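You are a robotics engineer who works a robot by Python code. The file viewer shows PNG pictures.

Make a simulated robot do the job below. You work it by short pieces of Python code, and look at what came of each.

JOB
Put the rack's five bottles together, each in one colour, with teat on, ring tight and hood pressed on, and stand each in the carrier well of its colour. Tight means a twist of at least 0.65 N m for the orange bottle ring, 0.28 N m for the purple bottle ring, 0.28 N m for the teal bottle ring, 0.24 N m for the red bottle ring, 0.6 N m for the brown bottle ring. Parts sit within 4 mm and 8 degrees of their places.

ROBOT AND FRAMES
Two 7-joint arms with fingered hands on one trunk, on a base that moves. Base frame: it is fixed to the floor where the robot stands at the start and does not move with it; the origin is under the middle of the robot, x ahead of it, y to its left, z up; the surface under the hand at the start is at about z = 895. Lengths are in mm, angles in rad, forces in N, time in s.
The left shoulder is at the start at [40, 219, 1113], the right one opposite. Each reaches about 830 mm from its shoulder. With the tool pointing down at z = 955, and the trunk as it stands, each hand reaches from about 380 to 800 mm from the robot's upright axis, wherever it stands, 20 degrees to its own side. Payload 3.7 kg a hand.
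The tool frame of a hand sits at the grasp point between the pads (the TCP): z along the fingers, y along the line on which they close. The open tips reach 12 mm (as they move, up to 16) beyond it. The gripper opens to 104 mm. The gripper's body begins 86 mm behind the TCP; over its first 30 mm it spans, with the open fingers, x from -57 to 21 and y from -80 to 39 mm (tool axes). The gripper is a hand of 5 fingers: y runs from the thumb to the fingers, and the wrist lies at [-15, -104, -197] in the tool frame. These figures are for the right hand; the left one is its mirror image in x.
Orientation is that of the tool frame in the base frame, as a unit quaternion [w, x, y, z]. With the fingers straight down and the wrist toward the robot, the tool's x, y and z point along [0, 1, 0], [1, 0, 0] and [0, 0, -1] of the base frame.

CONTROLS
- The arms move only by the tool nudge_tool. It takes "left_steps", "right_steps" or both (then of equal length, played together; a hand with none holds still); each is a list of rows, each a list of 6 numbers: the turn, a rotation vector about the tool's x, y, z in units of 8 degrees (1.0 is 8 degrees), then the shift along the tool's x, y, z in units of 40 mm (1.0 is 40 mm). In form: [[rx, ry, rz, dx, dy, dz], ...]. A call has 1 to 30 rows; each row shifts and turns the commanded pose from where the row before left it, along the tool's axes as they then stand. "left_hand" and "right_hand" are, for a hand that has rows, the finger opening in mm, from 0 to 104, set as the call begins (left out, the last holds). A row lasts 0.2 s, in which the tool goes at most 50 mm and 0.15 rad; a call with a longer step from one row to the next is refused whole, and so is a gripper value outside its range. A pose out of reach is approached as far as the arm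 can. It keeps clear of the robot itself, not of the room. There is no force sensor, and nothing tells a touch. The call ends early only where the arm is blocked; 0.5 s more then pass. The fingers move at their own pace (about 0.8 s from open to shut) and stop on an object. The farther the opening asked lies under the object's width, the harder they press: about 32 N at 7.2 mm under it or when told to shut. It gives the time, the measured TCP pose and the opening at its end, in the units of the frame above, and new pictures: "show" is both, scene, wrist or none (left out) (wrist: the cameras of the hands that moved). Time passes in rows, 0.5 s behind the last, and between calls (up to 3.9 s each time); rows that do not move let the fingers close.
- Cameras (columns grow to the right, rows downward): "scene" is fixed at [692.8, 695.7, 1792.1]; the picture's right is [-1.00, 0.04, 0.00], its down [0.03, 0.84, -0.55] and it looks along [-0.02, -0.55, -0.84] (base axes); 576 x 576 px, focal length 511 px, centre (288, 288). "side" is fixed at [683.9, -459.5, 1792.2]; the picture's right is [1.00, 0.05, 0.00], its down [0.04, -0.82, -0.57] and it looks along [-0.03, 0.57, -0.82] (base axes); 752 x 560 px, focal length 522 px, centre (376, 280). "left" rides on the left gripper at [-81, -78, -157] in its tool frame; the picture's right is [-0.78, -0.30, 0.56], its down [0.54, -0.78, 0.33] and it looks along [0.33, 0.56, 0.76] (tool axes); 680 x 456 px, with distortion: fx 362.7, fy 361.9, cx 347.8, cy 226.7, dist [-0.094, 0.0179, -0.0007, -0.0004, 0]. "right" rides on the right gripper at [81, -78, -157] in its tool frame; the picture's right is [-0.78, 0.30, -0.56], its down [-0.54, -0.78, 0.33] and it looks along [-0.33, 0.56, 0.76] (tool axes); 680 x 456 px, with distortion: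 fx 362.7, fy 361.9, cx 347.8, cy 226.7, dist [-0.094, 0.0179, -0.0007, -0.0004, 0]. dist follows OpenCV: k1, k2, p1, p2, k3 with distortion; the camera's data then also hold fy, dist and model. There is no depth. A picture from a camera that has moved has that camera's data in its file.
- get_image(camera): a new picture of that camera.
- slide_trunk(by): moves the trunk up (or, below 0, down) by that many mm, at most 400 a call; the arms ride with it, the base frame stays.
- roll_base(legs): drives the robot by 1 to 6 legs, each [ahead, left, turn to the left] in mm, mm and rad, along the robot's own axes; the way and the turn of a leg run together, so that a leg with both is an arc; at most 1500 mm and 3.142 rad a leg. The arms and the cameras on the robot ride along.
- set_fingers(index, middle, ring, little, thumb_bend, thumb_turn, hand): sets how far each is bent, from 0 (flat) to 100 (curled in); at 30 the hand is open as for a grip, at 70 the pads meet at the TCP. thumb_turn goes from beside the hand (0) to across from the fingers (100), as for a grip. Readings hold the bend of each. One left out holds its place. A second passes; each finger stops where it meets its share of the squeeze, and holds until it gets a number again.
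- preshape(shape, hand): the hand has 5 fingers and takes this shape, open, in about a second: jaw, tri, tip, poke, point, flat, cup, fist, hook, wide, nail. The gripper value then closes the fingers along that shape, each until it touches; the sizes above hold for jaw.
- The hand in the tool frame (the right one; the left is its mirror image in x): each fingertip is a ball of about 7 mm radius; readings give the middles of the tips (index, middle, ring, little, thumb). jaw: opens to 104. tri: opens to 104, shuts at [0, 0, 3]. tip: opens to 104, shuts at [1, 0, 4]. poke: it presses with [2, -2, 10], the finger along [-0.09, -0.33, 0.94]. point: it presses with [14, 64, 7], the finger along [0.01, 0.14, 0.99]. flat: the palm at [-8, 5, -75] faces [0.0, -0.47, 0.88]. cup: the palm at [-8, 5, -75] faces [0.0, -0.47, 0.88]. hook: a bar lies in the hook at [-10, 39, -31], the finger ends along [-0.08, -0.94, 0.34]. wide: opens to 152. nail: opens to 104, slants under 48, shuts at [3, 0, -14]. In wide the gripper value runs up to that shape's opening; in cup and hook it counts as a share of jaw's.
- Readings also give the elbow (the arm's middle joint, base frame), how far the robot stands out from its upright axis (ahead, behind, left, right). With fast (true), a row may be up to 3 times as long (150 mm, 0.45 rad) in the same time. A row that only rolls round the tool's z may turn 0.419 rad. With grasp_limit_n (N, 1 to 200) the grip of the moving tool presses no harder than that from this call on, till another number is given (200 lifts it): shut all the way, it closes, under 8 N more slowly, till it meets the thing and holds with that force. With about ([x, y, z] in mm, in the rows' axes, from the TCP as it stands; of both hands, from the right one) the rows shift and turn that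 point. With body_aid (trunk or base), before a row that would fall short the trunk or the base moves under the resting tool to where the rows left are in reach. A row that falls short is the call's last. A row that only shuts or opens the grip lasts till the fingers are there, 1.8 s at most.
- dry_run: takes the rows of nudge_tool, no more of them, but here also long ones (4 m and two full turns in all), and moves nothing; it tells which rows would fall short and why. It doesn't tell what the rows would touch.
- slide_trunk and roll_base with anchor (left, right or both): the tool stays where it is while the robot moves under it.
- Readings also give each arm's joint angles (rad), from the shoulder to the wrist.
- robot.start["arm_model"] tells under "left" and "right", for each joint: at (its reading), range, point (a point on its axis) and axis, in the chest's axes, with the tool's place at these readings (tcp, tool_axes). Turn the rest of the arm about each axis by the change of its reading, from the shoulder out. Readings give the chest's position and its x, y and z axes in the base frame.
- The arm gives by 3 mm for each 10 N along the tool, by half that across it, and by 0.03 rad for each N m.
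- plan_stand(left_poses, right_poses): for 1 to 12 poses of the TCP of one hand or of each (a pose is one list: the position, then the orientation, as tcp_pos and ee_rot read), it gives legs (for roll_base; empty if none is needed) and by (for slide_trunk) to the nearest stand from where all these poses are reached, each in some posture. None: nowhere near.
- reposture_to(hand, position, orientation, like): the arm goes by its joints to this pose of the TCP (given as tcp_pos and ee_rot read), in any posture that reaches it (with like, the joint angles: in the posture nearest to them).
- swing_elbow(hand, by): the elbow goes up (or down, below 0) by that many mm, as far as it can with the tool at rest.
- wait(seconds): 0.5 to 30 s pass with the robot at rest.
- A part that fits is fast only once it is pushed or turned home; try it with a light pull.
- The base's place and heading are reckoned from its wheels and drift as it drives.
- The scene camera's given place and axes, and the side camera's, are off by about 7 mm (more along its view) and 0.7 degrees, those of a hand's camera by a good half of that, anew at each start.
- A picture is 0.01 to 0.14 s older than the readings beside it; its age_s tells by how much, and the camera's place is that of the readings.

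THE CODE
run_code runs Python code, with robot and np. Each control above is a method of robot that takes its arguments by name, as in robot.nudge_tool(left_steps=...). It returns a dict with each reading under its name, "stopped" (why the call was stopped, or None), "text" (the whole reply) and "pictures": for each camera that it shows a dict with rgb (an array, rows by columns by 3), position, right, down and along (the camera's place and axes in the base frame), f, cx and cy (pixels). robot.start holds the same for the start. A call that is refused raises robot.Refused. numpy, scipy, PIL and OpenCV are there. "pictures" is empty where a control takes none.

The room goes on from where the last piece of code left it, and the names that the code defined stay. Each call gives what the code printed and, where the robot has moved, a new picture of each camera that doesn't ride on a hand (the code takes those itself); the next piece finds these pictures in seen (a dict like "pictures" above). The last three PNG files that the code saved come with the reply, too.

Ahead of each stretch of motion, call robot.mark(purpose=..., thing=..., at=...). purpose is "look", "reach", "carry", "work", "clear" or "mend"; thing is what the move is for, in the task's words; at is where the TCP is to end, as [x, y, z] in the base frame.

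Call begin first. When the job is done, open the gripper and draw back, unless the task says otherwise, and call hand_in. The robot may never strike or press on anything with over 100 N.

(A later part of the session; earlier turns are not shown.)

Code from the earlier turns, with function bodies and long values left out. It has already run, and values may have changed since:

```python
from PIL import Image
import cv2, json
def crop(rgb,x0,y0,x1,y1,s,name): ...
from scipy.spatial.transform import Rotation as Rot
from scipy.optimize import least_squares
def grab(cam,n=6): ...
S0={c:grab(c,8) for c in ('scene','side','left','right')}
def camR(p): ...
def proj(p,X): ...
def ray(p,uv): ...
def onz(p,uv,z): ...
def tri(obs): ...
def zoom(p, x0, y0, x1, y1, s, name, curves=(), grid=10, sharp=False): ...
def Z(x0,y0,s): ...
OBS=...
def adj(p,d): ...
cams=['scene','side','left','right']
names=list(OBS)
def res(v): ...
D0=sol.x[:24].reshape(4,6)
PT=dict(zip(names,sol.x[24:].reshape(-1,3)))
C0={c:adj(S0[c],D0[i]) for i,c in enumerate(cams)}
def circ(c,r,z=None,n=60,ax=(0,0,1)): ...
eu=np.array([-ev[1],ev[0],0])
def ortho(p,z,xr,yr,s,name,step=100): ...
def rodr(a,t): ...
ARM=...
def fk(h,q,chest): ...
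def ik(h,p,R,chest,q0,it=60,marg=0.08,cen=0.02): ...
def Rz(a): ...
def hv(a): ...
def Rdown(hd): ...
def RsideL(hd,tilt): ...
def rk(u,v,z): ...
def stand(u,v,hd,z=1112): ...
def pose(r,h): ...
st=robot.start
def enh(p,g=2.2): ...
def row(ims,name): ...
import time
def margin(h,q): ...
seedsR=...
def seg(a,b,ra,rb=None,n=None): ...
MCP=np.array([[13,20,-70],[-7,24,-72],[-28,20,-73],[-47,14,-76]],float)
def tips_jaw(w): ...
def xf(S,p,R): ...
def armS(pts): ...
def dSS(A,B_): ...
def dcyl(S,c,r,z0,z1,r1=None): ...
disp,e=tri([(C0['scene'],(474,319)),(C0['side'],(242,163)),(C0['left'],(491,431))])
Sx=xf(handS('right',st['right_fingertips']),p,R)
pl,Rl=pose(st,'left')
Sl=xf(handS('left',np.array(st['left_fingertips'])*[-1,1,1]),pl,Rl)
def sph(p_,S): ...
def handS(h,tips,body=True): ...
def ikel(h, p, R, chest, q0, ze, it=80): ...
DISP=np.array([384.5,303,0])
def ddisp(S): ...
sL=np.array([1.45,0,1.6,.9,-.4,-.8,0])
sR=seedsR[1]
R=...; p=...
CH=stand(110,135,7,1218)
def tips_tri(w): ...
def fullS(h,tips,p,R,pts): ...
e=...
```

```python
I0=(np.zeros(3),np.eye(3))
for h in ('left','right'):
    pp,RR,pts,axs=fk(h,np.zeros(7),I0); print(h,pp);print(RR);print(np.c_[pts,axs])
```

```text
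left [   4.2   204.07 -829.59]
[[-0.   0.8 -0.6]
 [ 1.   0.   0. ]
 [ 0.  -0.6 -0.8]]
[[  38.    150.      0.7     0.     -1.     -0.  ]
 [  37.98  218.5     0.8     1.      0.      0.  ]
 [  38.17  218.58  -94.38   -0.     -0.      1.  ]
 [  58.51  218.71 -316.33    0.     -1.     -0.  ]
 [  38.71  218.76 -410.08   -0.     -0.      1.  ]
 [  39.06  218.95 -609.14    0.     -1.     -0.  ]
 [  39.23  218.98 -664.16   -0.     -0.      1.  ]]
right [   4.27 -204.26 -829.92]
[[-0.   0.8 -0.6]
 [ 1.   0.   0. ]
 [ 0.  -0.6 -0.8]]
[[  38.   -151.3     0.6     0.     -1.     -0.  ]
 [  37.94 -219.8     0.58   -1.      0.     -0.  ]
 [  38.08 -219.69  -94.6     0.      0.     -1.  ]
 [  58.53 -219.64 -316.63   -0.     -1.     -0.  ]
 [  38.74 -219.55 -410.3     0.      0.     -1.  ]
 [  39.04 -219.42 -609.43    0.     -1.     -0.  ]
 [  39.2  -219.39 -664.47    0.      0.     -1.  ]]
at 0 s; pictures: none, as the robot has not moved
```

```python
sR=np.array([1.5,.5,-1.4,1.2,1.2,-1.,.5])
sLs=[np.array([1.5,.5,-1.4,1.2,1.2,-1.,.5]),np.array([1.5,.5,-1.4,1.2,-1.0,.8,2.3]),np.array([1.5,.5,-1.4,1.2,0,.5,1.4]),np.array([1.5,.5,-1.4,1.2,2.3,-.6,-.6])]
for n,hd,t in [('brown',-5,30),('red',-15,30),('teal',-20,30),('orange',-20,30),('orange',-40,30)]:
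    p=PT['w_'+n]*[1,1,0]+[0,0,967]
    for s in sLs[:2]:
      for ze in (1150,1220):
        q,e1,pts=ikel('left',p,RsideL(hd,t),CH,s,ze); print('  L',n,hd,t,q,round(e1,1),'elbow',pts[3].round(),'disp',round(ddisp(armS(pts))))
for site in ([500,130,1020],[540,100,1020]):
    site=np.array(site,float); print('site',site)
    for hl in (-50,-70,-90,-110):
      for s in sLs[:2]:
        q,e,ptsL=ikel('left',site+[0,0,56],RsideL(hl,30),CH,s,1200)
        SL=fullS('left',tips_jaw(54),site+[0,0,56],RsideL(hl,30),ptsL)
        print('  L',hl,q,round(e,1),ptsL[3].round(),'disp',round(ddisp(np.vstack([SL,armS(ptsL)]))))
```

```text
L brown -5 30 [ 1.36  0.32 -1.83  0.62  0.38 -0.75  2.89] 0.0 elbow [ 442.  240. 1150.] disp 28
  L brown -5 30 [ 1.38  0.31 -1.91  0.62  0.44 -0.74  2.92] 0.1 elbow [ 444.  239. 1156.] disp 34
  L brown -5 30 [ 1.36  0.32 -1.83  0.62  0.38 -0.75  2.89] 0.0 elbow [ 442.  240. 1150.] disp 28
  L brown -5 30 [ 1.38  0.31 -1.91  0.62  0.44 -0.74  2.92] 0.1 elbow [ 444.  239. 1156.] disp 34
  L red -15 30 [ 1.32  0.62 -1.7   0.87  0.25 -0.56  2.8 ] 0.0 elbow [ 393.  322. 1150.] disp -1
  L red -15 30 [ 1.4   0.61 -1.89  0.87  0.29 -0.54  2.92] 0.1 elbow [ 399.  319. 1166.] disp 13
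  L red -15 30 [ 1.32  0.62 -1.7   0.87  0.25 -0.56  2.8 ] 0.0 elbow [ 393.  322. 1150.] disp -1
  L red -15 30 [ 1.4   0.61 -1.89  0.87  0.29 -0.54  2.92] 0.1 elbow [ 399.  319. 1166.] disp 13
  L teal -20 30 [ 1.28  0.8  -1.63  0.93  0.27 -0.36  2.68] 0.0 elbow [ 353.  362. 1150.] disp 1
  L teal -20 30 [ 1.39  0.78 -1.88  0.93  0.2  -0.34  2.92] 0.1 elbow [ 361.  360. 1170.] disp 13
  L teal -20 30 [ 1.28  0.8  -1.63  0.93  0.27 -0.36  2.68] 0.0 elbow [ 353.  362. 1150.] disp 1
  L teal -20 30 [ 1.39  0.78 -1.88  0.93  0.2  -0.34  2.92] 0.1 elbow [ 361.  360. 1170.] disp 13
  L orange -20 30 [ 1.19  1.   -1.53  0.85  0.76 -0.11  2.11] 0.0 elbow [ 298.  398. 1150.] disp 42
  L orange -20 30 [ 1.32  0.99 -1.8   0.85  0.11 -0.07  2.92] 0.1 elbow [ 306.  398. 1168.] disp 47
  L orange -20 30 [ 1.19  1.   -1.53  0.85  0.76 -0.11  2.11] 0.0 elbow [ 298.  398. 1150.] disp 42
  L orange -20 30 [ 1.32  0.99 -1.8   0.85  0.11 -0.07  2.92] 0.1 elbow [ 306.  398. 1168.] disp 47
  L orange -40 30 [ 1.14  0.69 -0.21  0.13  1.67 -0.75 -0.21] 8.3 elbow [ 362.  348. 1134.] disp -3
  L orange -40 30 [ 1.14  0.69 -0.24  0.12  1.7  -0.75 -0.22] 8.3 elbow [ 362.  348. 1135.] disp -2
  L orange -40 30 [ 1.25  0.73 -1.97  0.13  0.32  0.69  2.8 ] 8.4 elbow [ 361.  349. 1134.] disp -3
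  L orange -40 30 [ 1.25  0.74 -2.    0.14  0.34  0.69  2.8 ] 8.4 elbow [ 361.  349. 1134.] disp -2
site [ 500.  130. 1020.]
  L -50 [ 1.26  1.54 -1.6   2.43  0.19 -0.54  2.56] 62.2 [ 145.  440. 1209.] disp 29
  L -50 [ 1.26  1.54 -1.6   2.43  0.19 -0.54  2.56] 62.2 [ 145.  440. 1209.] disp 29
  L -70 [ 1.55  1.63 -1.82  2.43  0.78 -0.29  1.88] 8.6 [ 115.  438. 1214.] disp 34
  L -70 [ 1.55  1.63 -1.82  2.43  0.78 -0.29  1.88] 8.6 [ 115.  438. 1214.] disp 34
  L -90 [ 0.02  1.52 -0.21  2.21  2.2  -0.42  0.37] 0.0 [ 136.  439. 1200.] disp 23
  L -90 [-0.33  1.75  0.01  2.21 -0.28  0.28  2.92] 0.1 [ 154.  437. 1267.] disp 23
  L -110 [ 1.29  1.39 -1.45  1.94  2.58 -0.79 -0.09] 0.0 [ 191.  438. 1200.] disp 32
  L -110 [ 1.78  1.37 -2.    1.94 -0.41  0.74  2.92] 0.0 [ 197.  438. 1228.] disp 32
site [ 540.  100. 1020.]
  L -50 [ 1.45  1.28 -1.73  2.43  0.19 -0.83  2.65] 41.7 [ 225.  432. 1202.] disp 48
  L -50 [ 1.45  1.28 -1.73  2.43  0.19 -0.83  2.65] 41.7 [ 225.  432. 1202.] disp 48
  L -70 [ 1.23  1.43 -1.47  2.41  0.55 -0.45  2.15] 0.0 [ 177.  439. 1200.] disp 37
  L -70 [ 1.23  1.43 -1.47  2.41  0.55 -0.45  2.15] 0.0 [ 177.  439. 1200.] disp 37
  L -90 [ 1.3   1.39 -1.49  2.15  2.01 -0.35  0.6 ] 0.0 [ 192.  438. 1200.] disp 26
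  L -90 [ 2.17  1.28 -2.49  2.14 -0.23  0.18  2.92] 4.9 [ 211.  432. 1264.] disp 26
  L -110 [ 1.42  1.23 -1.57  1.86  2.57 -0.72 -0.04] 0.0 [ 240.  428. 1200.] disp 44
  L -110 [ 1.75  1.21 -1.99  1.86 -0.35  0.67  2.92] 0.1 [ 247.  426. 1235.] disp 51
at 0 s; pictures: none, as the robot has not moved
```

```python
ch0=(np.array(st['chest position']),np.array(st['chest axes']).T)
cv=[]
for h in ('left','right'):
    pp,RR,pts,axs=fk(h,st[h+'_joint angles'],ch0)
    for s in (-45,45): cv.append(circ(pts[3]+axs[3]*s,45,ax=axs[3])); cv.append((circ(pts[5]+axs[5]*s,42,ax=axs[5]),(255,0,0)))
    cv.append((pts,(255,0,255)))
cv+=[circ(disp,14),circ(disp,33,895),circ(disp,33,1000)]
zoom(C0['side'],0,0,300,560,2,'a.png',cv,grid=50)
zoom(C0['scene'],390,0,576,400,3,'b.png',cv,grid=50)
noz,e=tri([(C0['scene'],(451,336)),(C0['side'],(268,159)),(C0['left'],(440,385))]); print(noz,e)
```

```text
[ 428.25  328.29 1071.61] [2.004819621032438, 1.0661649313845993, 2.0402997861151344]
at 0 s; pictures: a.png, b.png
```

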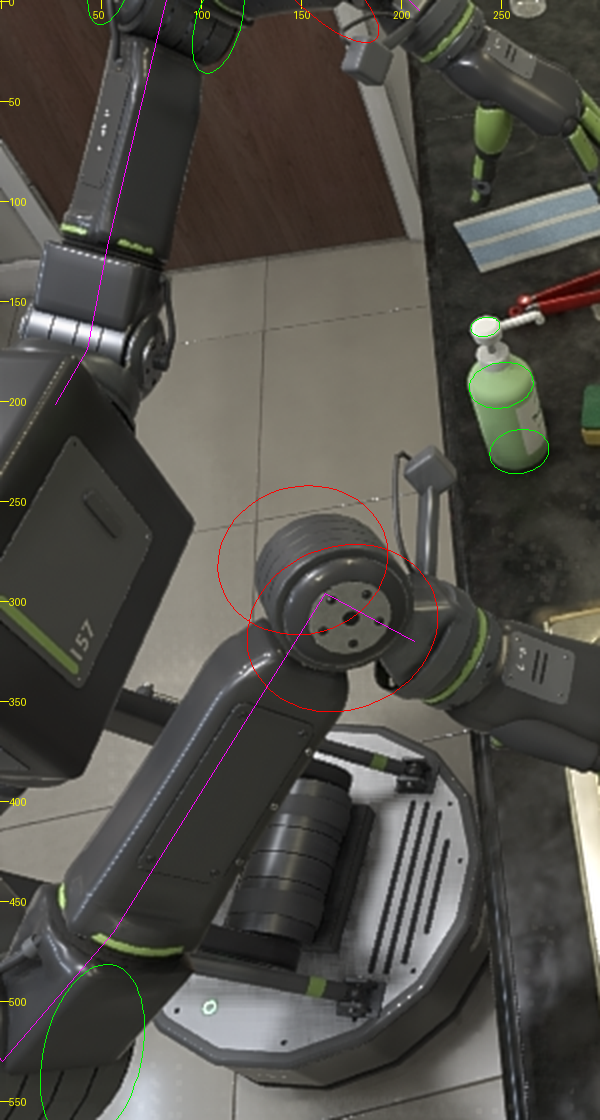

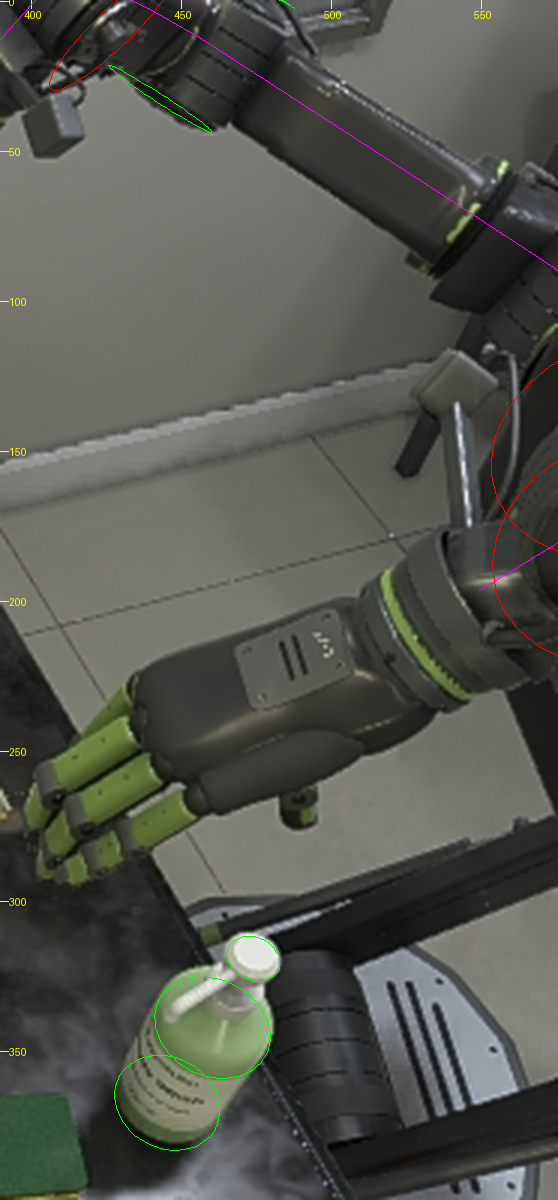

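```python
CH=stand(112,140,6,1230); print(CH[0])
WZ=907.
COL=['brown','red','teal','purple','orange']
def dwall(S): return (1026-S[:,:3]@eu-S[:,3]).min()
def dfin(S,c): return min(dcyl(S,c,28,WZ,WZ+78),dcyl(S,c,24,WZ+78,WZ+140,15))
for i,n in enumerate(COL):
    for t in (25,32):
      for hd in (10,-5,-20,-35):
        p=PT['w_'+n]*[1,1,0]+[0,0,WZ+58]
        q,e1,pts=ikel('left',p,RsideL(hd,t),CH,[1.35,.6,-1.7,.9,.3,-.6,2.7],1200)
        S=xf(handS('left',tips_jaw(70)),p,RsideL(hd,t))
        print(n,t,hd,q,round(e1,1),'elbow',pts[3].round(),'disp',round(ddisp(armS(pts))),'wall',round(dwall(S)),'nb',round(dfin(S,PT['w_'+COL[i-1]])) if i else '')
```

```text
[ 146.8  -102.92 1230.  ]
brown 25 10 [ 1.19 -0.02 -0.    0.11 -1.35 -0.75  2.89] 0.6 elbow [ 463.  142. 1131.] disp 97 wall 57 nb 
brown 25 -5 [ 1.19  0.37 -1.44  0.66 -0.01 -0.76  2.92] 0.1 elbow [ 432.  245. 1121.] disp 0 wall 47 nb 
brown 25 -20 [ 1.22  0.49 -1.56  0.71  0.02 -0.44  2.92] 0.1 elbow [ 418.  279. 1132.] disp -7 wall 38 nb 
brown 25 -35 [ 1.23  0.49 -1.58  0.51 -0.06 -0.    2.92] 0.1 elbow [ 419.  277. 1134.] disp -6 wall 31 nb 
brown 32 10 [ 1.27  0.04 -1.34  0.13  0.09 -0.84  2.76] 3.1 elbow [ 466.  143. 1141.] disp 100 wall 57 nb 
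brown 32 -5 [ 1.39  0.34 -1.98  0.63  0.49 -0.73  2.92] 0.0 elbow [ 450.  237. 1169.] disp 47 wall 46 nb 
brown 32 -20 [ 1.42  0.45 -2.06  0.7   0.42 -0.43  2.92] 0.0 elbow [ 436.  269. 1179.] disp 42 wall 37 nb 
brown 32 -35 [ 1.41  0.45 -2.14  0.53  0.37 -0.02  2.92] 0.0 elbow [ 434.  271. 1173.] disp 35 wall 31 nb 
red 25 10 [ 1.12  0.4  -1.26  0.71 -0.1  -1.    2.92] 0.1 elbow [ 421.  254. 1107.] disp -18 wall 75 nb -5
red 25 -5 [ 1.15  0.59 -1.41  0.87 -0.02 -0.76  2.92] 0.1 elbow [ 396.  303. 1121.] disp -23 wall 64 nb 5
red 25 -20 [ 1.18  0.68 -1.51  0.85 -0.02 -0.4   2.92] 0.1 elbow [ 382.  326. 1134.] disp -19 wall 56 nb 16
red 25 -35 [ 1.46  0.55 -2.49  0.63  1.82  0.29  1.8 ] 0.0 elbow [ 417.  303. 1186.] disp 29 wall 49 nb 27
red 32 10 [ 1.32  0.4  -1.74  0.68  0.37 -1.    2.92] 0.1 elbow [ 439.  254. 1154.] disp 24 wall 74 nb -5
red 32 -5 [ 1.37  0.57 -1.86  0.86  0.35 -0.75  2.92] 0.0 elbow [ 416.  300. 1170.] disp 25 wall 64 nb 5
red 32 -20 [ 1.41  0.64 -1.97  0.86  0.3  -0.41  2.92] 0.0 elbow [ 402.  320. 1181.] disp 26 wall 55 nb 16
red 32 -35 [ 1.38  0.64 -1.97  0.66  2.78 -0.01  0.32] 0.1 elbow [ 400.  320. 1173.] disp 21 wall 48 nb 27
teal 25 10 [ 1.08  0.61 -1.25  0.9  -0.07 -0.99  2.92] 0.1 elbow [ 385.  308. 1108.] disp -36 wall 93 nb -5
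teal 25 -5 [ 1.1   0.75 -1.38  0.99 -0.02 -0.7   2.92] 0.1 elbow [ 360.  343. 1124.] disp -29 wall 83 nb 5
teal 25 -20 [ 1.13  0.82 -1.46  0.92 -0.05 -0.32  2.92] 0.1 elbow [ 348.  358. 1135.] disp -14 wall 74 nb 16
teal 25 -35 [ 1.46  0.68 -2.49  0.65  1.56  0.36  2.01] 0.0 elbow [ 392.  333. 1188.] disp 27 wall 67 nb 27
teal 32 10 [ 1.29  0.61 -1.67  0.88  0.3  -1.    2.92] 0.1 elbow [ 403.  311. 1155.] disp 8 wall 93 nb -5
teal 32 -5 [ 1.36  0.74 -1.82  0.98  0.29 -0.7   2.92] 0.0 elbow [ 380.  342. 1174.] disp 16 wall 83 nb 5
teal 32 -20 [ 1.39  0.8  -1.92  0.93  0.22 -0.34  2.92] 0.0 elbow [ 367.  356. 1182.] disp 22 wall 74 nb 16
teal 32 -35 [ 1.51  0.7  -2.41  0.69  1.29  0.21  2.12] 0.0 elbow [ 390.  338. 1200.] disp 40 wall 67 nb 27
purple 25 10 [ 1.03  0.77 -1.23  1.   -0.05 -0.93  2.92] 0.1 elbow [ 349.  346. 1112.] disp -38 wall 111 nb -5
purple 25 -5 [ 1.05  0.89 -1.34  1.03 -0.03 -0.6   2.92] 0.1 elbow [ 325.  371. 1129.] disp -14 wall 101 nb 5
purple 25 -20 [ 1.07  0.93 -1.38  0.9  -0.08 -0.19  2.92] 0.1 elbow [ 318.  379. 1137.] disp 6 wall 92 nb 16
purple 25 -35 [ 1.42  0.76 -2.49  0.55  1.3   0.46  2.27] 0.0 elbow [ 372.  351. 1179.] disp 25 wall 85 nb 27
purple 32 10 [ 1.28  0.78 -1.67  0.99  0.28 -0.93  2.92] 0.1 elbow [ 368.  350. 1161.] disp 5 wall 111 nb -5
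purple 32 -5 [ 1.34  0.88 -1.82  1.03  0.25 -0.61  2.92] 0.0 elbow [ 346.  372. 1178.] disp 19 wall 101 nb 5
purple 32 -20 [ 1.36  0.92 -1.89  0.92  0.17 -0.22  2.92] 0.0 elbow [ 336.  379. 1182.] disp 31 wall 92 nb 16
purple 32 -35 [ 1.49  0.77 -2.49  0.62  1.09  0.34  2.37] 0.0 elbow [ 372.  355. 1197.] disp 43 wall 85 nb 27
orange 25 10 [ 0.98  0.9  -1.2   1.02 -0.03 -0.81  2.92] 0.1 elbow [ 317.  372. 1118.] disp -14 wall 129 nb -5
orange 25 -5 [ 1.    0.99 -1.28  0.99 -0.04 -0.46  2.92] 0.1 elbow [ 296.  389. 1133.] disp 16 wall 119 nb 5
orange 25 -20 [ 1.01  0.99 -1.29  0.81 -0.13 -0.02  2.92] 0.1 elbow [ 297.  390. 1135.] disp 32 wall 110 nb 16
orange 25 -35 [ 1.15  0.76 -1.61  0.14  0.18  0.64  2.74] 1.9 elbow [ 362.  344. 1130.] disp -9 wall 103 nb 27
orange 32 10 [ 1.28  0.91 -1.69  1.01  0.28 -0.82  2.92] 0.0 elbow [ 336.  377. 1168.] disp 16 wall 128 nb -4
orange 32 -5 [ 1.33  0.99 -1.82  1.    0.23 -0.47  2.92] 0.0 elbow [ 317.  391. 1181.] disp 36 wall 118 nb 5
orange 32 -20 [ 1.31  1.   -1.83  0.83  0.12 -0.06  2.92] 0.0 elbow [ 313.  393. 1179.] disp 48 wall 109 nb 16
orange 32 -35 [ 1.36  0.79 -2.49  0.34  0.89  0.55  2.64] 0.1 elbow [ 361.  357. 1167.] disp 28 wall 102 nb 27
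at 0 s; pictures: none, as the robot has not moved
```

```python
LOG=[]
def show(r):
    LOG.append(r); global LAST; LAST=r
    print('t',r['t'],'stopped',r['stopped'])
    for h in ('left','right'):
        if h+'_tcp_pos' in r: print(' ',h,r[h+'_tcp_pos'],r[h+'_ee_rot'],'w',r[h+'_grip_width'],'q',r[h+'_joint angles'],'el',r[h+'_elbow'])
    print('  base',r['robot x, y, heading'],'chest',r['chest position'],r['trunk travel left (down, up)'])
robot.mark(purpose='reach',thing='brown bottle',at=[878,-233,980])
r=robot.slide_trunk(by=115); show(r)
r=robot.roll_base(legs=[[139,-110,0.105]]); show(r); print(r['text'])
```

```text
t 1.9 stopped None
  left [467.7, 304.8, 1341.2] [0.0, 0.707, 0.707, -0.002] w 103.4 q [-0.319, 2.285, 0.852, 1.576, 1.962, -1.349, 0.536] el [121.3, 449.0, 1431.0]
  right [565.5, -169.0, 1269.8] [0.0, 0.707, 0.707, -0.001] w 103.8 q [1.894, 0.592, -1.251, 1.449, -1.854, 1.669, -2.342] el [301.5, -379.0, 1322.8]
  base [1.5, 0.6, -0.0] chest [3.4, 1.6, 1226.8] [-465.0, 6.0]
t 4.0 stopped None
  left [581.9, 248.6, 1341.8] [-0.001, 0.671, 0.742, -0.001] w 103.4 q [-0.318, 2.283, 0.852, 1.578, 1.962, -1.351, 0.536] el [219.4, 359.5, 1430.9]
  right [723.6, -210.8, 1269.2] [-0.001, 0.671, 0.741, -0.002] w 103.8 q [1.894, 0.592, -1.25, 1.447, -1.854, 1.669, -2.342] el [478.8, -447.2, 1321.2]
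  base [141.2, -98.4, 0.1] chest [147.9, -99.3, 1227.2] [-464.0, 7.0]
t: 4.0
left_tcp_pos: [581.9, 248.6, 1341.8]
left_ee_rot: [-0.001, 0.671, 0.742, -0.001]
left_grip_width: 103.4
left_shape: jaw
left_bend: [30.0, 30.0, 30.0, 30.0, 30.0, 97.0]
left_fingertips: [[-6.2, 58.5, 3.2], [11.2, 59.2, 4.4], [27.4, 60.1, -0.3], [43.7, 57.2, -19.1], [-0.2, -58.2, 2.2]]
left_joint angles: [-0.318, 2.283, 0.852, 1.578, 1.962, -1.351, 0.536]
left_elbow: [219.4, 359.5, 1430.9]
right_tcp_pos: [723.6, -210.8, 1269.2]
right_ee_rot: [-0.001, 0.671, 0.741, -0.002]
right_grip_width: 103.8
right_shape: jaw
right_bend: [30.0, 30.0, 30.0, 30.0, 30.0, 97.0]
right_fingertips: [[6.2, 57.6, 2.3], [-11.0, 58.3, 4.1], [-27.7, 59.1, -0.6], [-43.0, 57.0, -19.1], [0.4, -58.7, 1.7]]
right_joint angles: [1.894, 0.592, -1.25, 1.447, -1.854, 1.669, -2.342]
right_elbow: [478.8, -447.2, 1321.2]
trunk travel left (down, up): [-464.0, 7.0]
robot x, y, heading: [141.2, -98.4, 0.1]
stands out: [643.0, 293.0, 527.0, 456.0]
chest position: [147.9, -99.3, 1227.2]
chest axes: [[0.995, 0.0999, -0.0037], [-0.0999, 0.995, 0.0001], [0.0036, 0.0003, 1.0]]
at 4 s; pictures: scene, side
```

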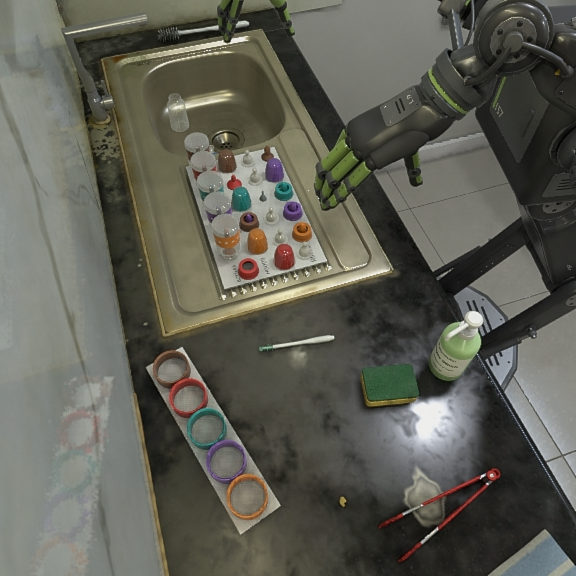

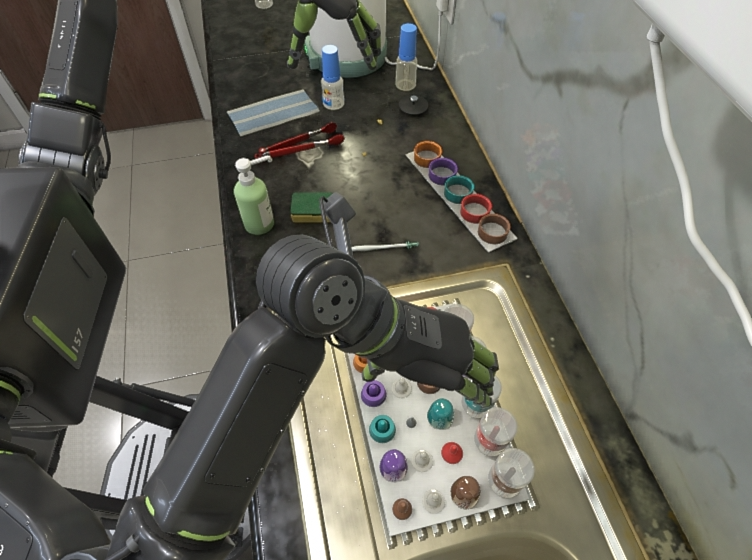

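```python
S1={c:grab(c,5) for c in ('scene','side','left','right')}; R1=LAST
r=robot.preshape(shape='tri',hand='right'); show(r); print(r['right_fingertips'],r['right_bend'])
g=grab('right',3); Image.fromarray(g['rgb']).resize((1360,912),Image.BICUBIC).save('a.png')
g=grab('side',3); zoom(g,330,280,530,440,6,'b.png')
Image.fromarray(S1['left']['rgb']).resize((1360,912),Image.BICUBIC).save('c.png')
```

```text
t 4.9 stopped None
  left [578.6, 250.3, 1342.2] [0.0, 0.671, 0.742, -0.001] w 103.4 q [-0.318, 2.283, 0.852, 1.576, 1.962, -1.351, 0.536] el [217.0, 360.6, 1430.3]
  right [723.0, -211.1, 1270.3] [0.001, 0.671, 0.742, -0.002] w 102.1 q [1.894, 0.592, -1.251, 1.449, -1.854, 1.669, -2.342] el [476.2, -450.6, 1319.8]
  base [141.1, -98.3, 0.1] chest [147.8, -99.4, 1227.5] [-464.0, 7.0]
[[7.7, 57.7, 2.8], [-8.9, 59.5, 4.3], [-26.5, -7.3, -48.8], [-37.2, -8.6, -54.4], [0.4, -58.7, 1.7]] [31.0, 30.0, 92.0, 92.0, 30.0, 97.0]
at 5 s; pictures: scene, side, a.png, b.png, c.png
```

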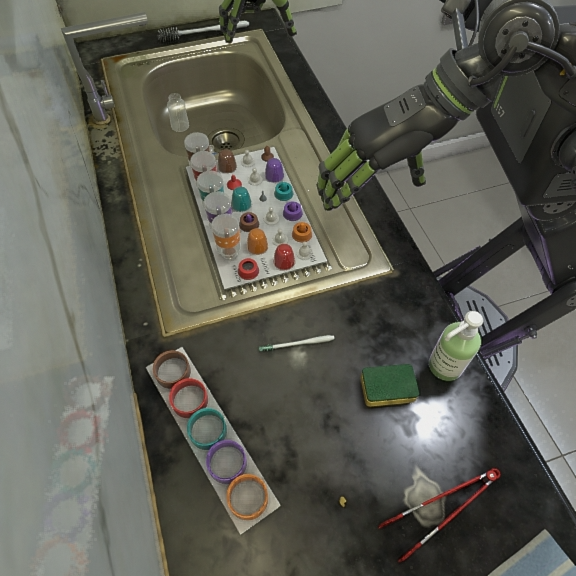

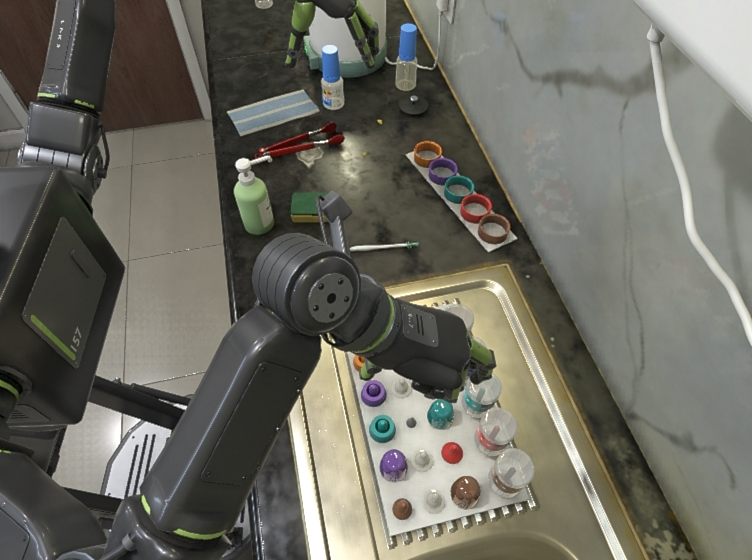

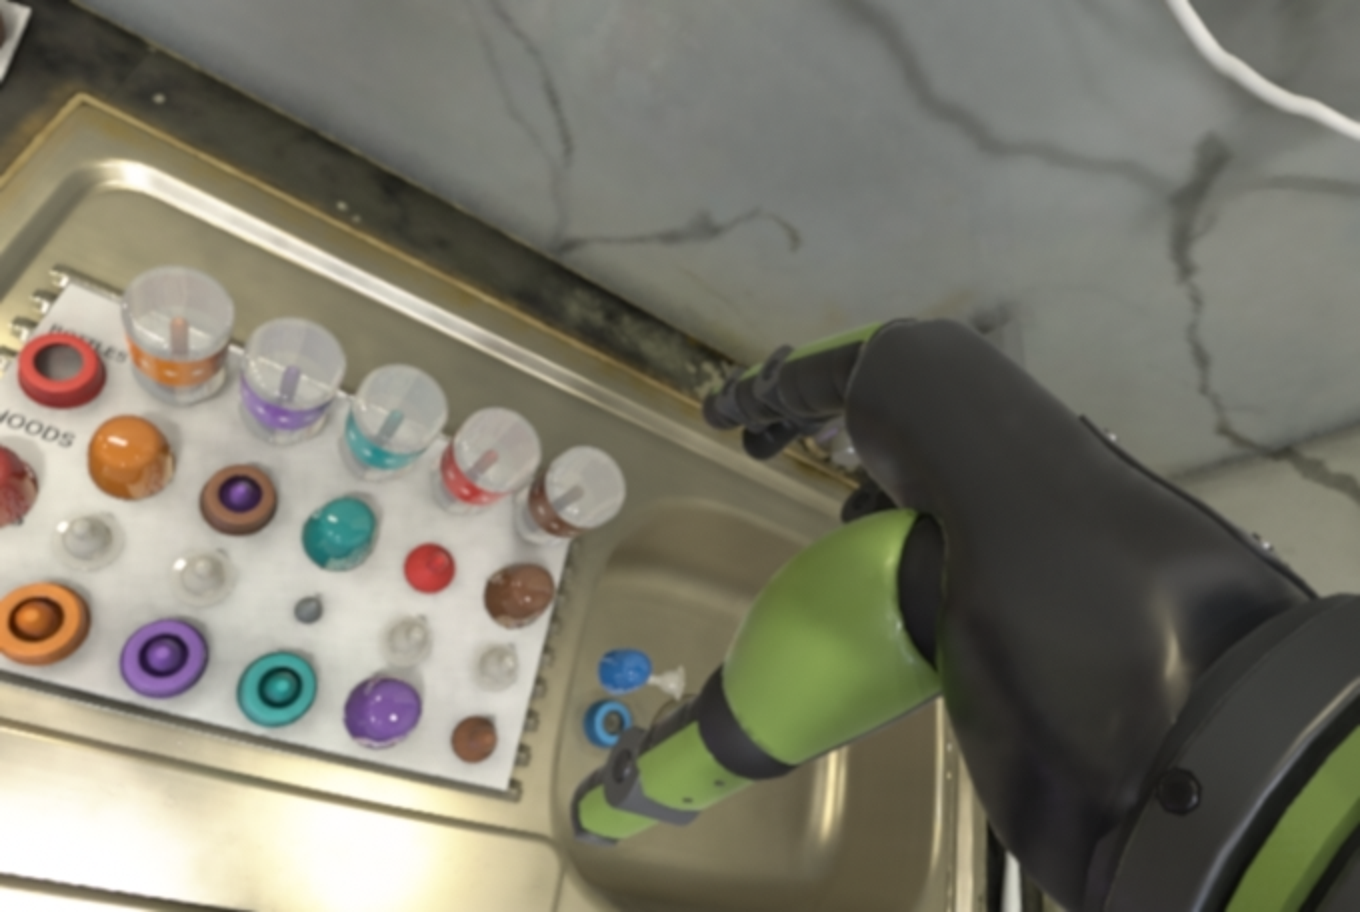

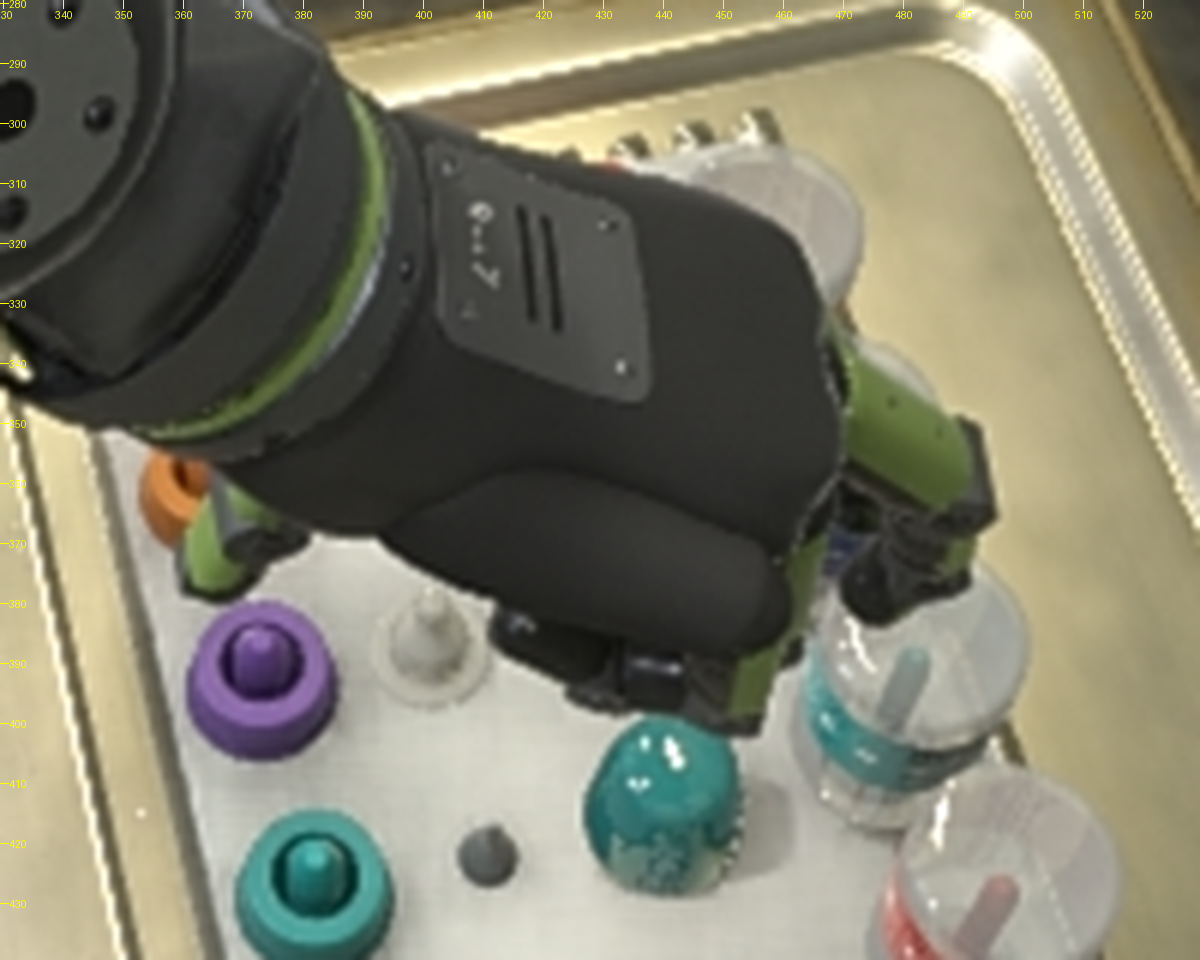

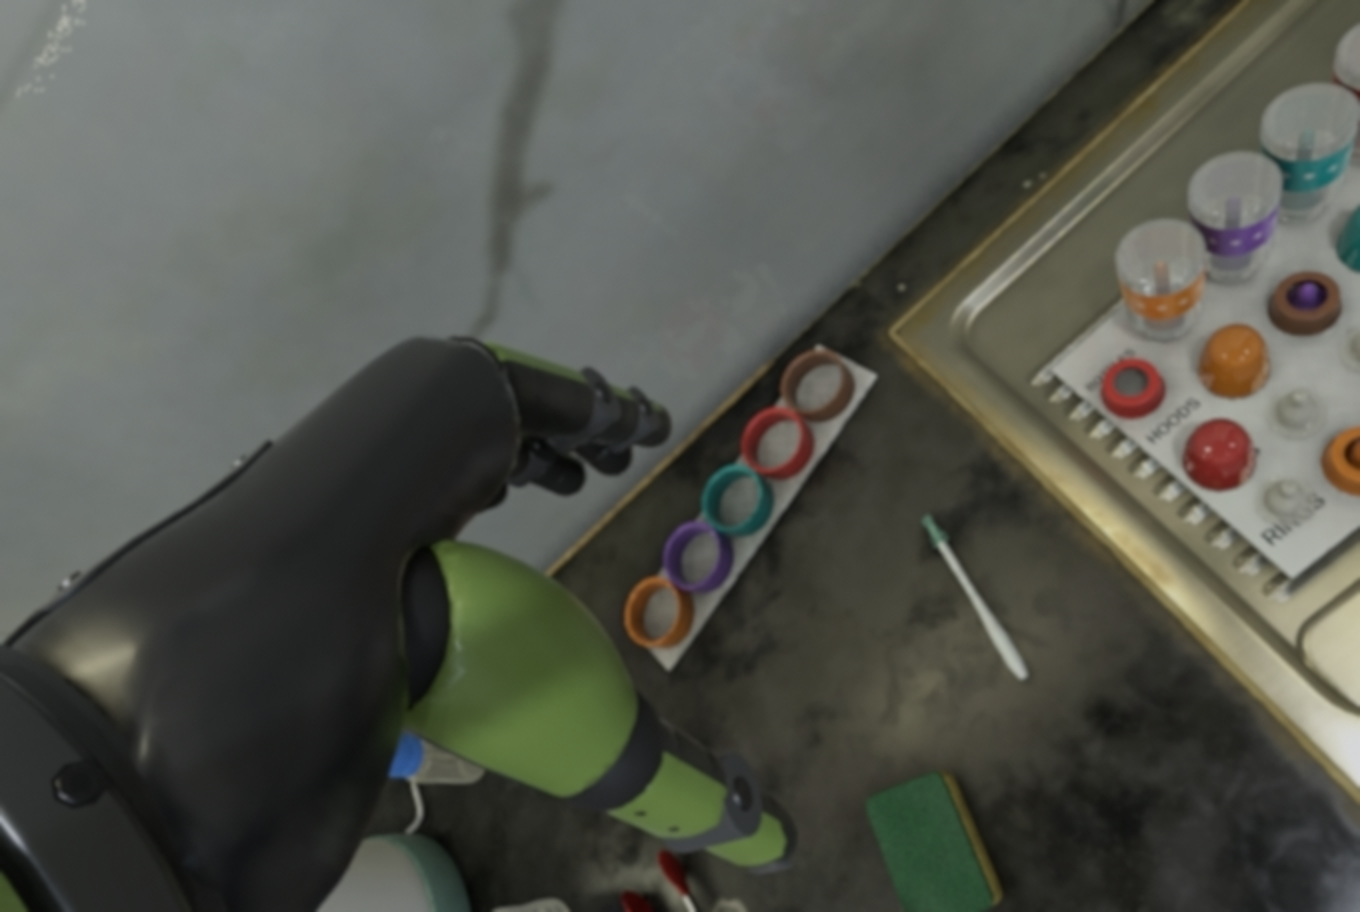

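```python
from scipy.ndimage import map_coordinates
HUE={'red':(200,45,45),'orange':(205,115,35),'purple':(115,65,165),'teal':(35,140,130),'brown':(130,80,55)}
def chroma(p):
    if 'chr' not in p:
        f=p['f32'].astype(np.float32); m=f.mean(2,keepdims=True); p['chr']=(f-m)/(m+12)
    return p['chr']
def feat(p,col):
    key='ft_'+col
    if key not in p:
        h=np.array(HUE[col],float); h=(h-h.mean())/(h.mean()+12); n=np.linalg.norm(h); h/=n
        c=chroma(p); a=c@h; b=np.linalg.norm(c-a[...,None]*h,axis=2); p[key]=((a-1.0*b)/n).clip(0,None).astype(np.float32)
    return p[key]
TT=np.linspace(0,2*np.pi,72,endpoint=False)
def solid(prof,c,ax=(0,0,1)):
    ax=np.array(ax,float); ax/=np.linalg.norm(ax); a=np.cross(ax,[1,0,0] if abs(ax[0])<.9 else [0,1,0]); a/=np.linalg.norm(a); b=np.cross(ax,a)
    u=np.outer(np.cos(TT),a)+np.outer(np.sin(TT),b); prof=np.array(prof,float)
    return (np.array(c)+prof[:,0,None,None]*u[None]+prof[:,1,None,None]*ax).reshape(-1,3)
def hullpts(uv,step=1.5):
    H=cv2.convexHull(uv.astype(np.float32))[:,0].astype(float); H2=np.roll(H,-1,0); L=np.linalg.norm(H2-H,axis=1); cs=np.r_[0,np.cumsum(L)]
    s=np.arange(0,cs[-1],step); i=np.searchsorted(cs,s,side='right')-1; d=(H2-H)[i]/np.maximum(L[i,None],1e-9); q=H[i]+d*(s-cs[i])[:,None]
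    n=np.c_[d[:,1],-d[:,0]]; 
    if np.mean(np.sum(n*(q-H.mean(0)),1))<0: n=-n
    return q,n
def edges(p,F,q,n,w=3.0,thr=0.08,ins=0.35,out=0.3):
    t=np.arange(-w-2,w+2.01,.25); P_=q[:,None]+n[:,None]*t[None,:,None]
    v=map_coordinates(F,[P_[...,1],P_[...,0]],order=1,mode='nearest'); g=(v[:,:-8]-v[:,8:])/2; tt=t[4:-4]
    g2=g*(np.abs(tt)<=w); k=np.clip(g2.argmax(1),1,len(tt)-2); ii=np.arange(len(q)); a,b,c=g[ii,k-1],g[ii,k],g[ii,k+1]
    off=tt[k]+.25*np.clip((a-c)/(2*(a-2*b+c)-1e-9),-1,1)
    H,W=F.shape; vin=v[ii,np.clip(k+4-8,0,len(t)-1)]; vout=v[ii,np.clip(k+4+10,0,len(t)-1)]
    ok=(b>thr)&(np.abs(off)<w-.2)&(vin>ins)&(vout<out)&(q[:,0]>4)&(q[:,0]<W-5)&(q[:,1]>4)&(q[:,1]<H-5)
    return (q+n*off[:,None])[ok],n[ok]
def silres(p,X,e,n):
    uv=proj(p,X); return np.sum(e*n,1)-(n@uv.T).max(1)
def cone(rb,rt,h,f,k=5):
    # cone of foot radius rb, radius rt at height h, top edge rounded by f
    al=np.arctan2(rb-rt,h); cr=rt+f*np.tan(al)-f/np.cos(al); a=np.linspace(al,np.pi/2,k)
    return np.r_[[[rb,0]],np.c_[cr+f*np.cos(a),h-f+f*np.sin(a)]]
for c in ('left','right'): print(S1[c]['position'], pose(LAST,c)[0]+pose(LAST,c)[1]@np.array([81 if c=='right' else -81,-78,-157]))
HOOD0={'red':rk(19,-59,904.5),'orange':rk(52.5,0,904.5),'teal':rk(52.5,131,904.5),'brown':rk(52.5,262,904.5),'purple':rk(-52,196,904.5)}
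cv=[]
for k,c in HOOD0.items(): cv+=[circ(c,23.5),circ(c,16,950)]
a=zoom(C0['right'],70,90,380,290,4,'a.png',cv)
q=adj(S1['right'],D0[3]); cv+=[circ(PT['ring_'+k],13) for k in HUE]
zoom(q,0,120,320,400,4,'b.png',cv)
```

```text
[ 511.2  159.3 1499.2] [ 509.32  162.12 1499.42]
[ 638.2 -138.5 1427.2] [ 637.46 -137.65 1427.09]
at 5 s; pictures: a.png, b.png
```

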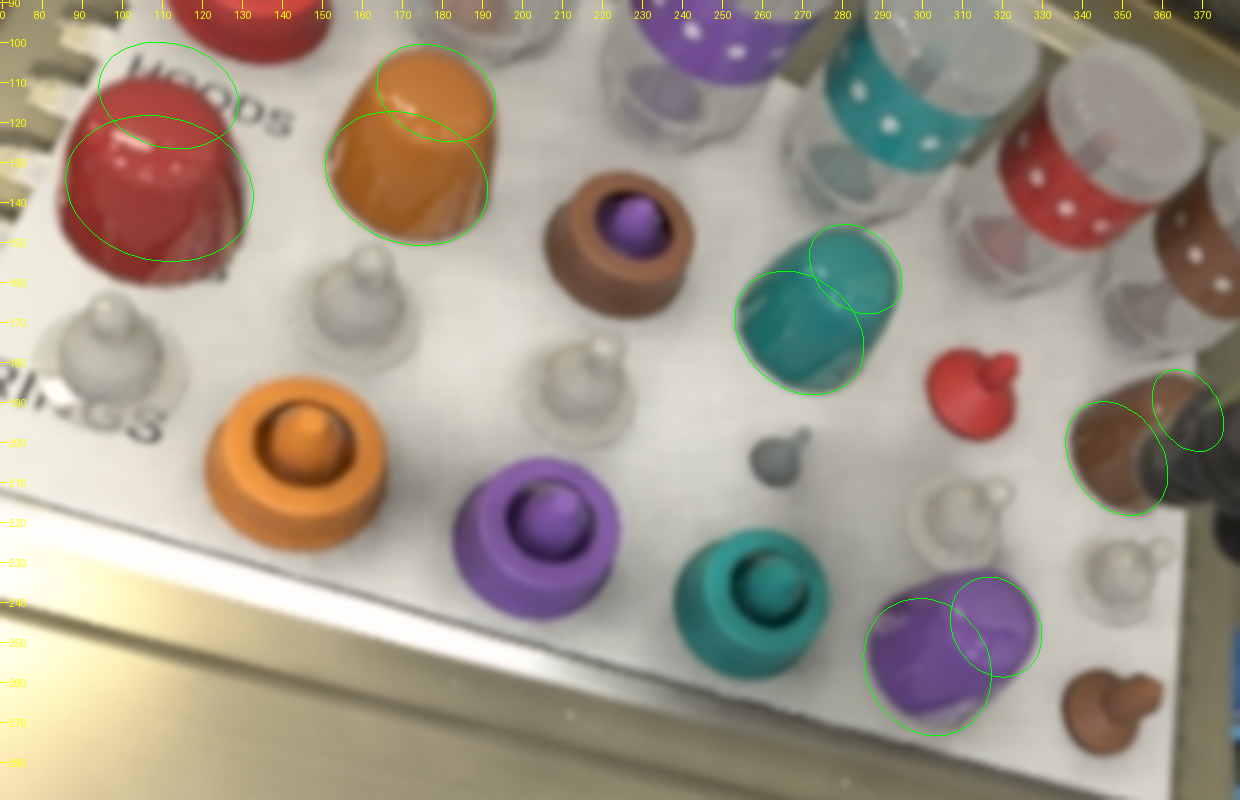

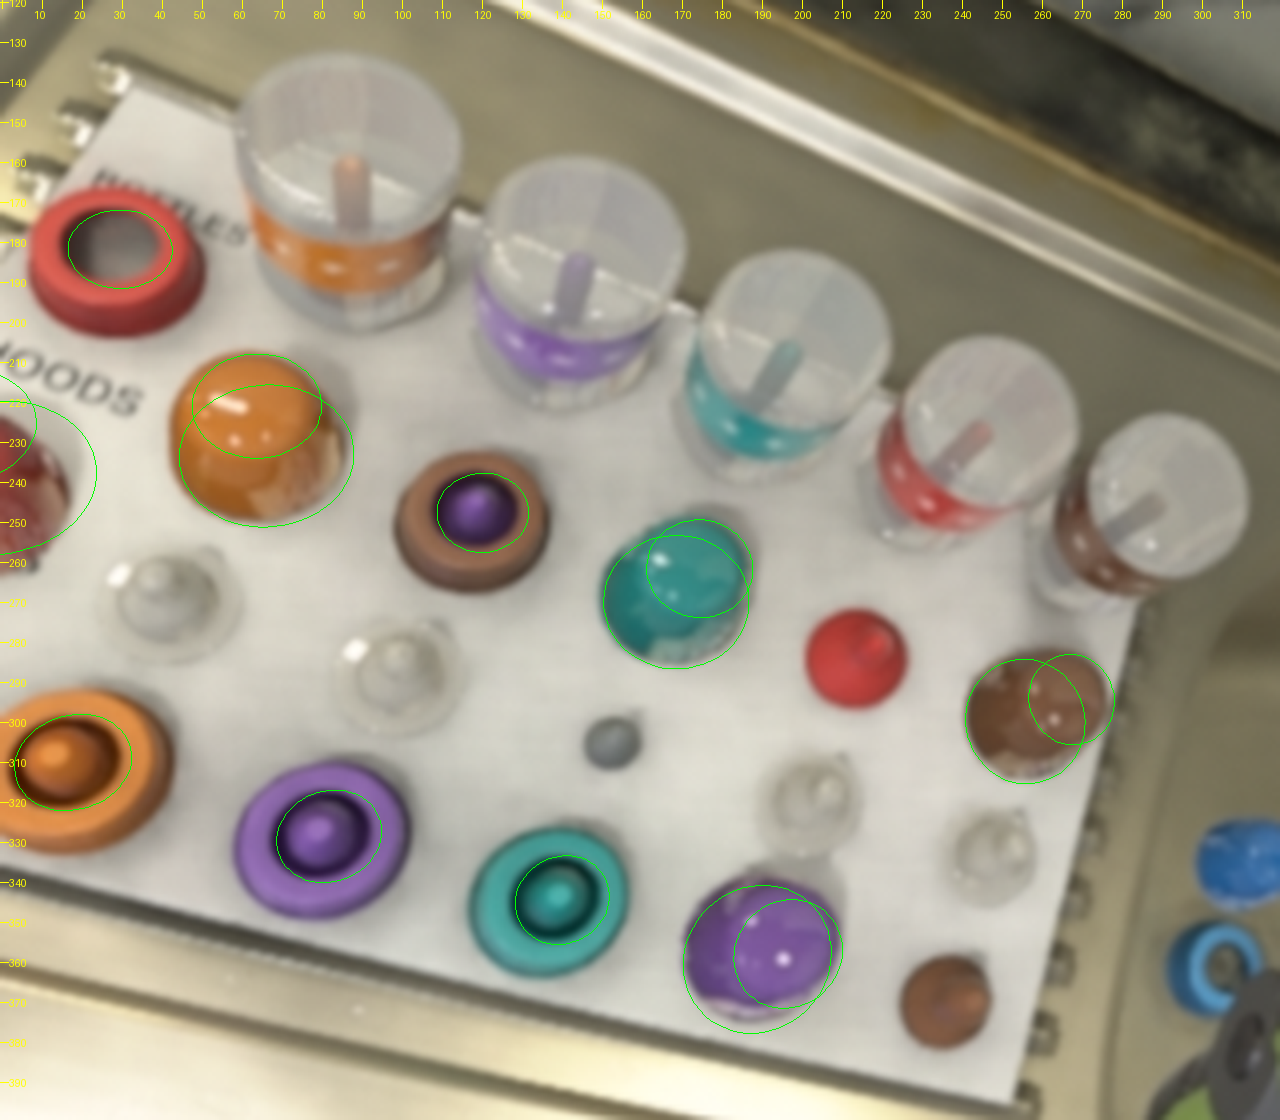

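```python
S2={c:grab(c,6) for c in ('left','right')}
MOUNT={c:D0[i].copy() for i,c in enumerate(cams)}
def planar(p,o):
    q=dict(p); R=Rz(np.degrees(o[2])); c=np.array([700,0,0.]); q['position']=R@(np.array(p['position'])-c)+c+[o[0],o[1],0]
    for k in('right','down','along'): q[k]=R@np.array(p[k])
    return q
HOOD0['red']=rk(8,-60,904.5)
VIEWS=[dict(p=S0[c],cam=c,old=True) for c in cams]+[dict(p=S2[c],cam=c,old=False) for c in ('left','right')]
OB=[('ring',k) for k in COL]+[('hood',k) for k in COL]+[('well',k) for k in COL]
XY={('ring',k):PT['ring_'+k][:2].copy() for k in COL}; XY.update({('hood',k):HOOD0[k][:2].copy() for k in COL}); XY.update({('well',k):PT['w_'+k][:2].copy() for k in COL})
SH=np.array([904.5,22.8,20,21.5,23.5,16,48,7,907,33,26.])
def prof(kind,SH): return cone(SH[1],SH[2],SH[3],2,3) if kind=='ring' else cone(*SH[4:8]) if kind=='hood' else np.array([[SH[9],0],[SH[9],SH[10]]])
def objX(o,xy,SH): return solid(prof(o[0],SH),[xy[0],xy[1],SH[8] if o[0]=='well' else SH[0]])
ODO=np.zeros(3); BIAS=np.zeros(4)
def vcam(v,M,odo,nz=None):
    q=adj(v['p'],M[v['cam']]+(0 if nz is None else nz))
    return planar(q,odo) if v['old'] else q
def collect(w):
    for v in VIEWS:
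        q=vcam(v,MOUNT,ODO,v.get('nz')); v['E']={}
        for o in OB:
            if o in v.get('skip',()): continue
            X=objX(o,XY[o],SH); c=(X.mean(0)-q['position'])@camR(q).T
            if c[2]<50 or abs(c[0]/c[2])>1.1 or abs(c[1]/c[2])>.8: continue
            e,n=edges(q,feat(v['p'],o[1]),*hullpts(proj(q,X)),w=w)
            if len(e)>8: v['E'][o]=(e,n)
def solve_ba(pts=True):
    global MOUNT,ODO,SH,BIAS
    hv_=[v for v in VIEWS if v['cam'] in('left','right')]
    x0=np.r_[np.concatenate([MOUNT[c] for c in cams]),ODO,SH,BIAS,np.concatenate([XY[o] for o in OB]),np.concatenate([v.get('nz',np.zeros(6)) for v in hv_]),np.concatenate([PT[n] for n in names])]
    def unpack(x):
        M={c:x[6*i:6*i+6] for i,c in enumerate(cams)}; i=24; odo=x[i:i+3]; i+=3; sh=x[i:i+11]; i+=11; b=x[i:i+4]; i+=4
        xy=x[i:i+2*len(OB)].reshape(-1,2); i+=2*len(OB); nz=x[i:i+6*len(hv_)].reshape(-1,6); i+=6*len(hv_); return M,odo,sh,b,xy,nz,x[i:].reshape(-1,3)
    def f(x):
        M,odo,sh,b,xy,nz,X=unpack(x); out=[]; OX={o:objX(o,xy[j],sh) for j,o in enumerate(OB)}; k=0
        for iv,v in enumerate(VIEWS):
            n_=None
            if v['cam'] in('left','right'): n_=nz[k]; k+=1
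            q=vcam(v,M,odo,n_)
            for o,(e,n) in v['E'].items():
                r=(silres(q,OX[o],e,n)-b[cams.index(v['cam'])])/0.35; out.append(np.sign(r)*np.sqrt(2*np.log1p(r*r/2))*0.45)
            if iv<4:
                idx=[j for j,nm in enumerate(names) if v['cam'] in OBS[nm]]
                out.append(((proj(q,X[idx])-np.array([OBS[names[j]][v['cam']] for j in idx]))/0.3).ravel())
        for i,c in enumerate(cams):
            kk=1 if i<2 else .6; out+=[M[c][:3]/(0.007*kk),M[c][3:]/(np.array([4,4,7])*kk)]
        out+=[odo/[5,5,.01],b/0.4,(nz/[.0015,.0015,.0015,.6,.6,.6]).ravel(),(sh-SH)/5]
        return np.concatenate(out)
    s=least_squares(f,x0,x_scale='jac',max_nfev=12)
    M,ODO,SH,BIAS,xy,nz,X=unpack(s.x); MOUNT=M
    for j,o in enumerate(OB): XY[o]=xy[j]
    for v,n in zip(hv_,nz): v['nz']=n
    for n,x in zip(names,X): PT[n]=x
    return s
t0=time.time()
for w in (4,2):
    collect(w); s=solve_ba(); print(time.time()-t0,s.cost,[sum(len(e[0]) for e in v['E'].values()) for v in VIEWS])
def rep():
    for c in cams: print(c,np.degrees(MOUNT[c][:3]),MOUNT[c][3:])
    print('odo',ODO[:2],np.degrees(ODO[2]),'SH',SH,'bias',BIAS)
rep()
for o in OB: print(o,XY[o])
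```

```text
53.55769395828247 431.9325332203798 [831, 766, 714, 794, 638, 638]
102.97754693031311 363.35646329347054 [804, 739, 694, 792, 658, 640]
scene [ 0.19  0.11 -0.11] [ -5.54  -0.33 -15.02]
side [ 0.05 -0.25  0.12] [-2.03 -0.04  2.66]
left [ 0.06 -0.17 -0.  ] [ 1.2  -2.4   2.21]
right [-0.06  0.25  0.34] [-2.17  2.21 -4.94]
odo [-0.4   2.55] 0.10173150694058057 SH [903.02  22.95  19.69  19.92  22.74  15.96  48.15  14.69 906.05  33.06  30.37] bias [-0.42 -0.35 -0.52 -0.45]
('ring', 'brown') [762.74 -58.53]
('ring', 'red') [763.68  72.27]
('ring', 'teal') [ 680.51 -151.54]
('ring', 'purple') [661.92 -88.22]
('ring', 'orange') [643.4  -25.12]
('hood', 'brown') [ 818.71 -248.39]
('hood', 'red') [686.05  48.64]
('hood', 'teal') [ 781.2  -121.89]
('hood', 'purple') [ 701.65 -212.74]
('hood', 'orange') [743.89   4.71]
('well', 'brown') [904.91 303.71]
('well', 'red') [868.85 361.37]
('well', 'teal') [832.11 419.19]
('well', 'purple') [796.4  476.73]
('well', 'orange') [760.6  534.79]
at 5 s; pictures: none, as the robot has not moved
```

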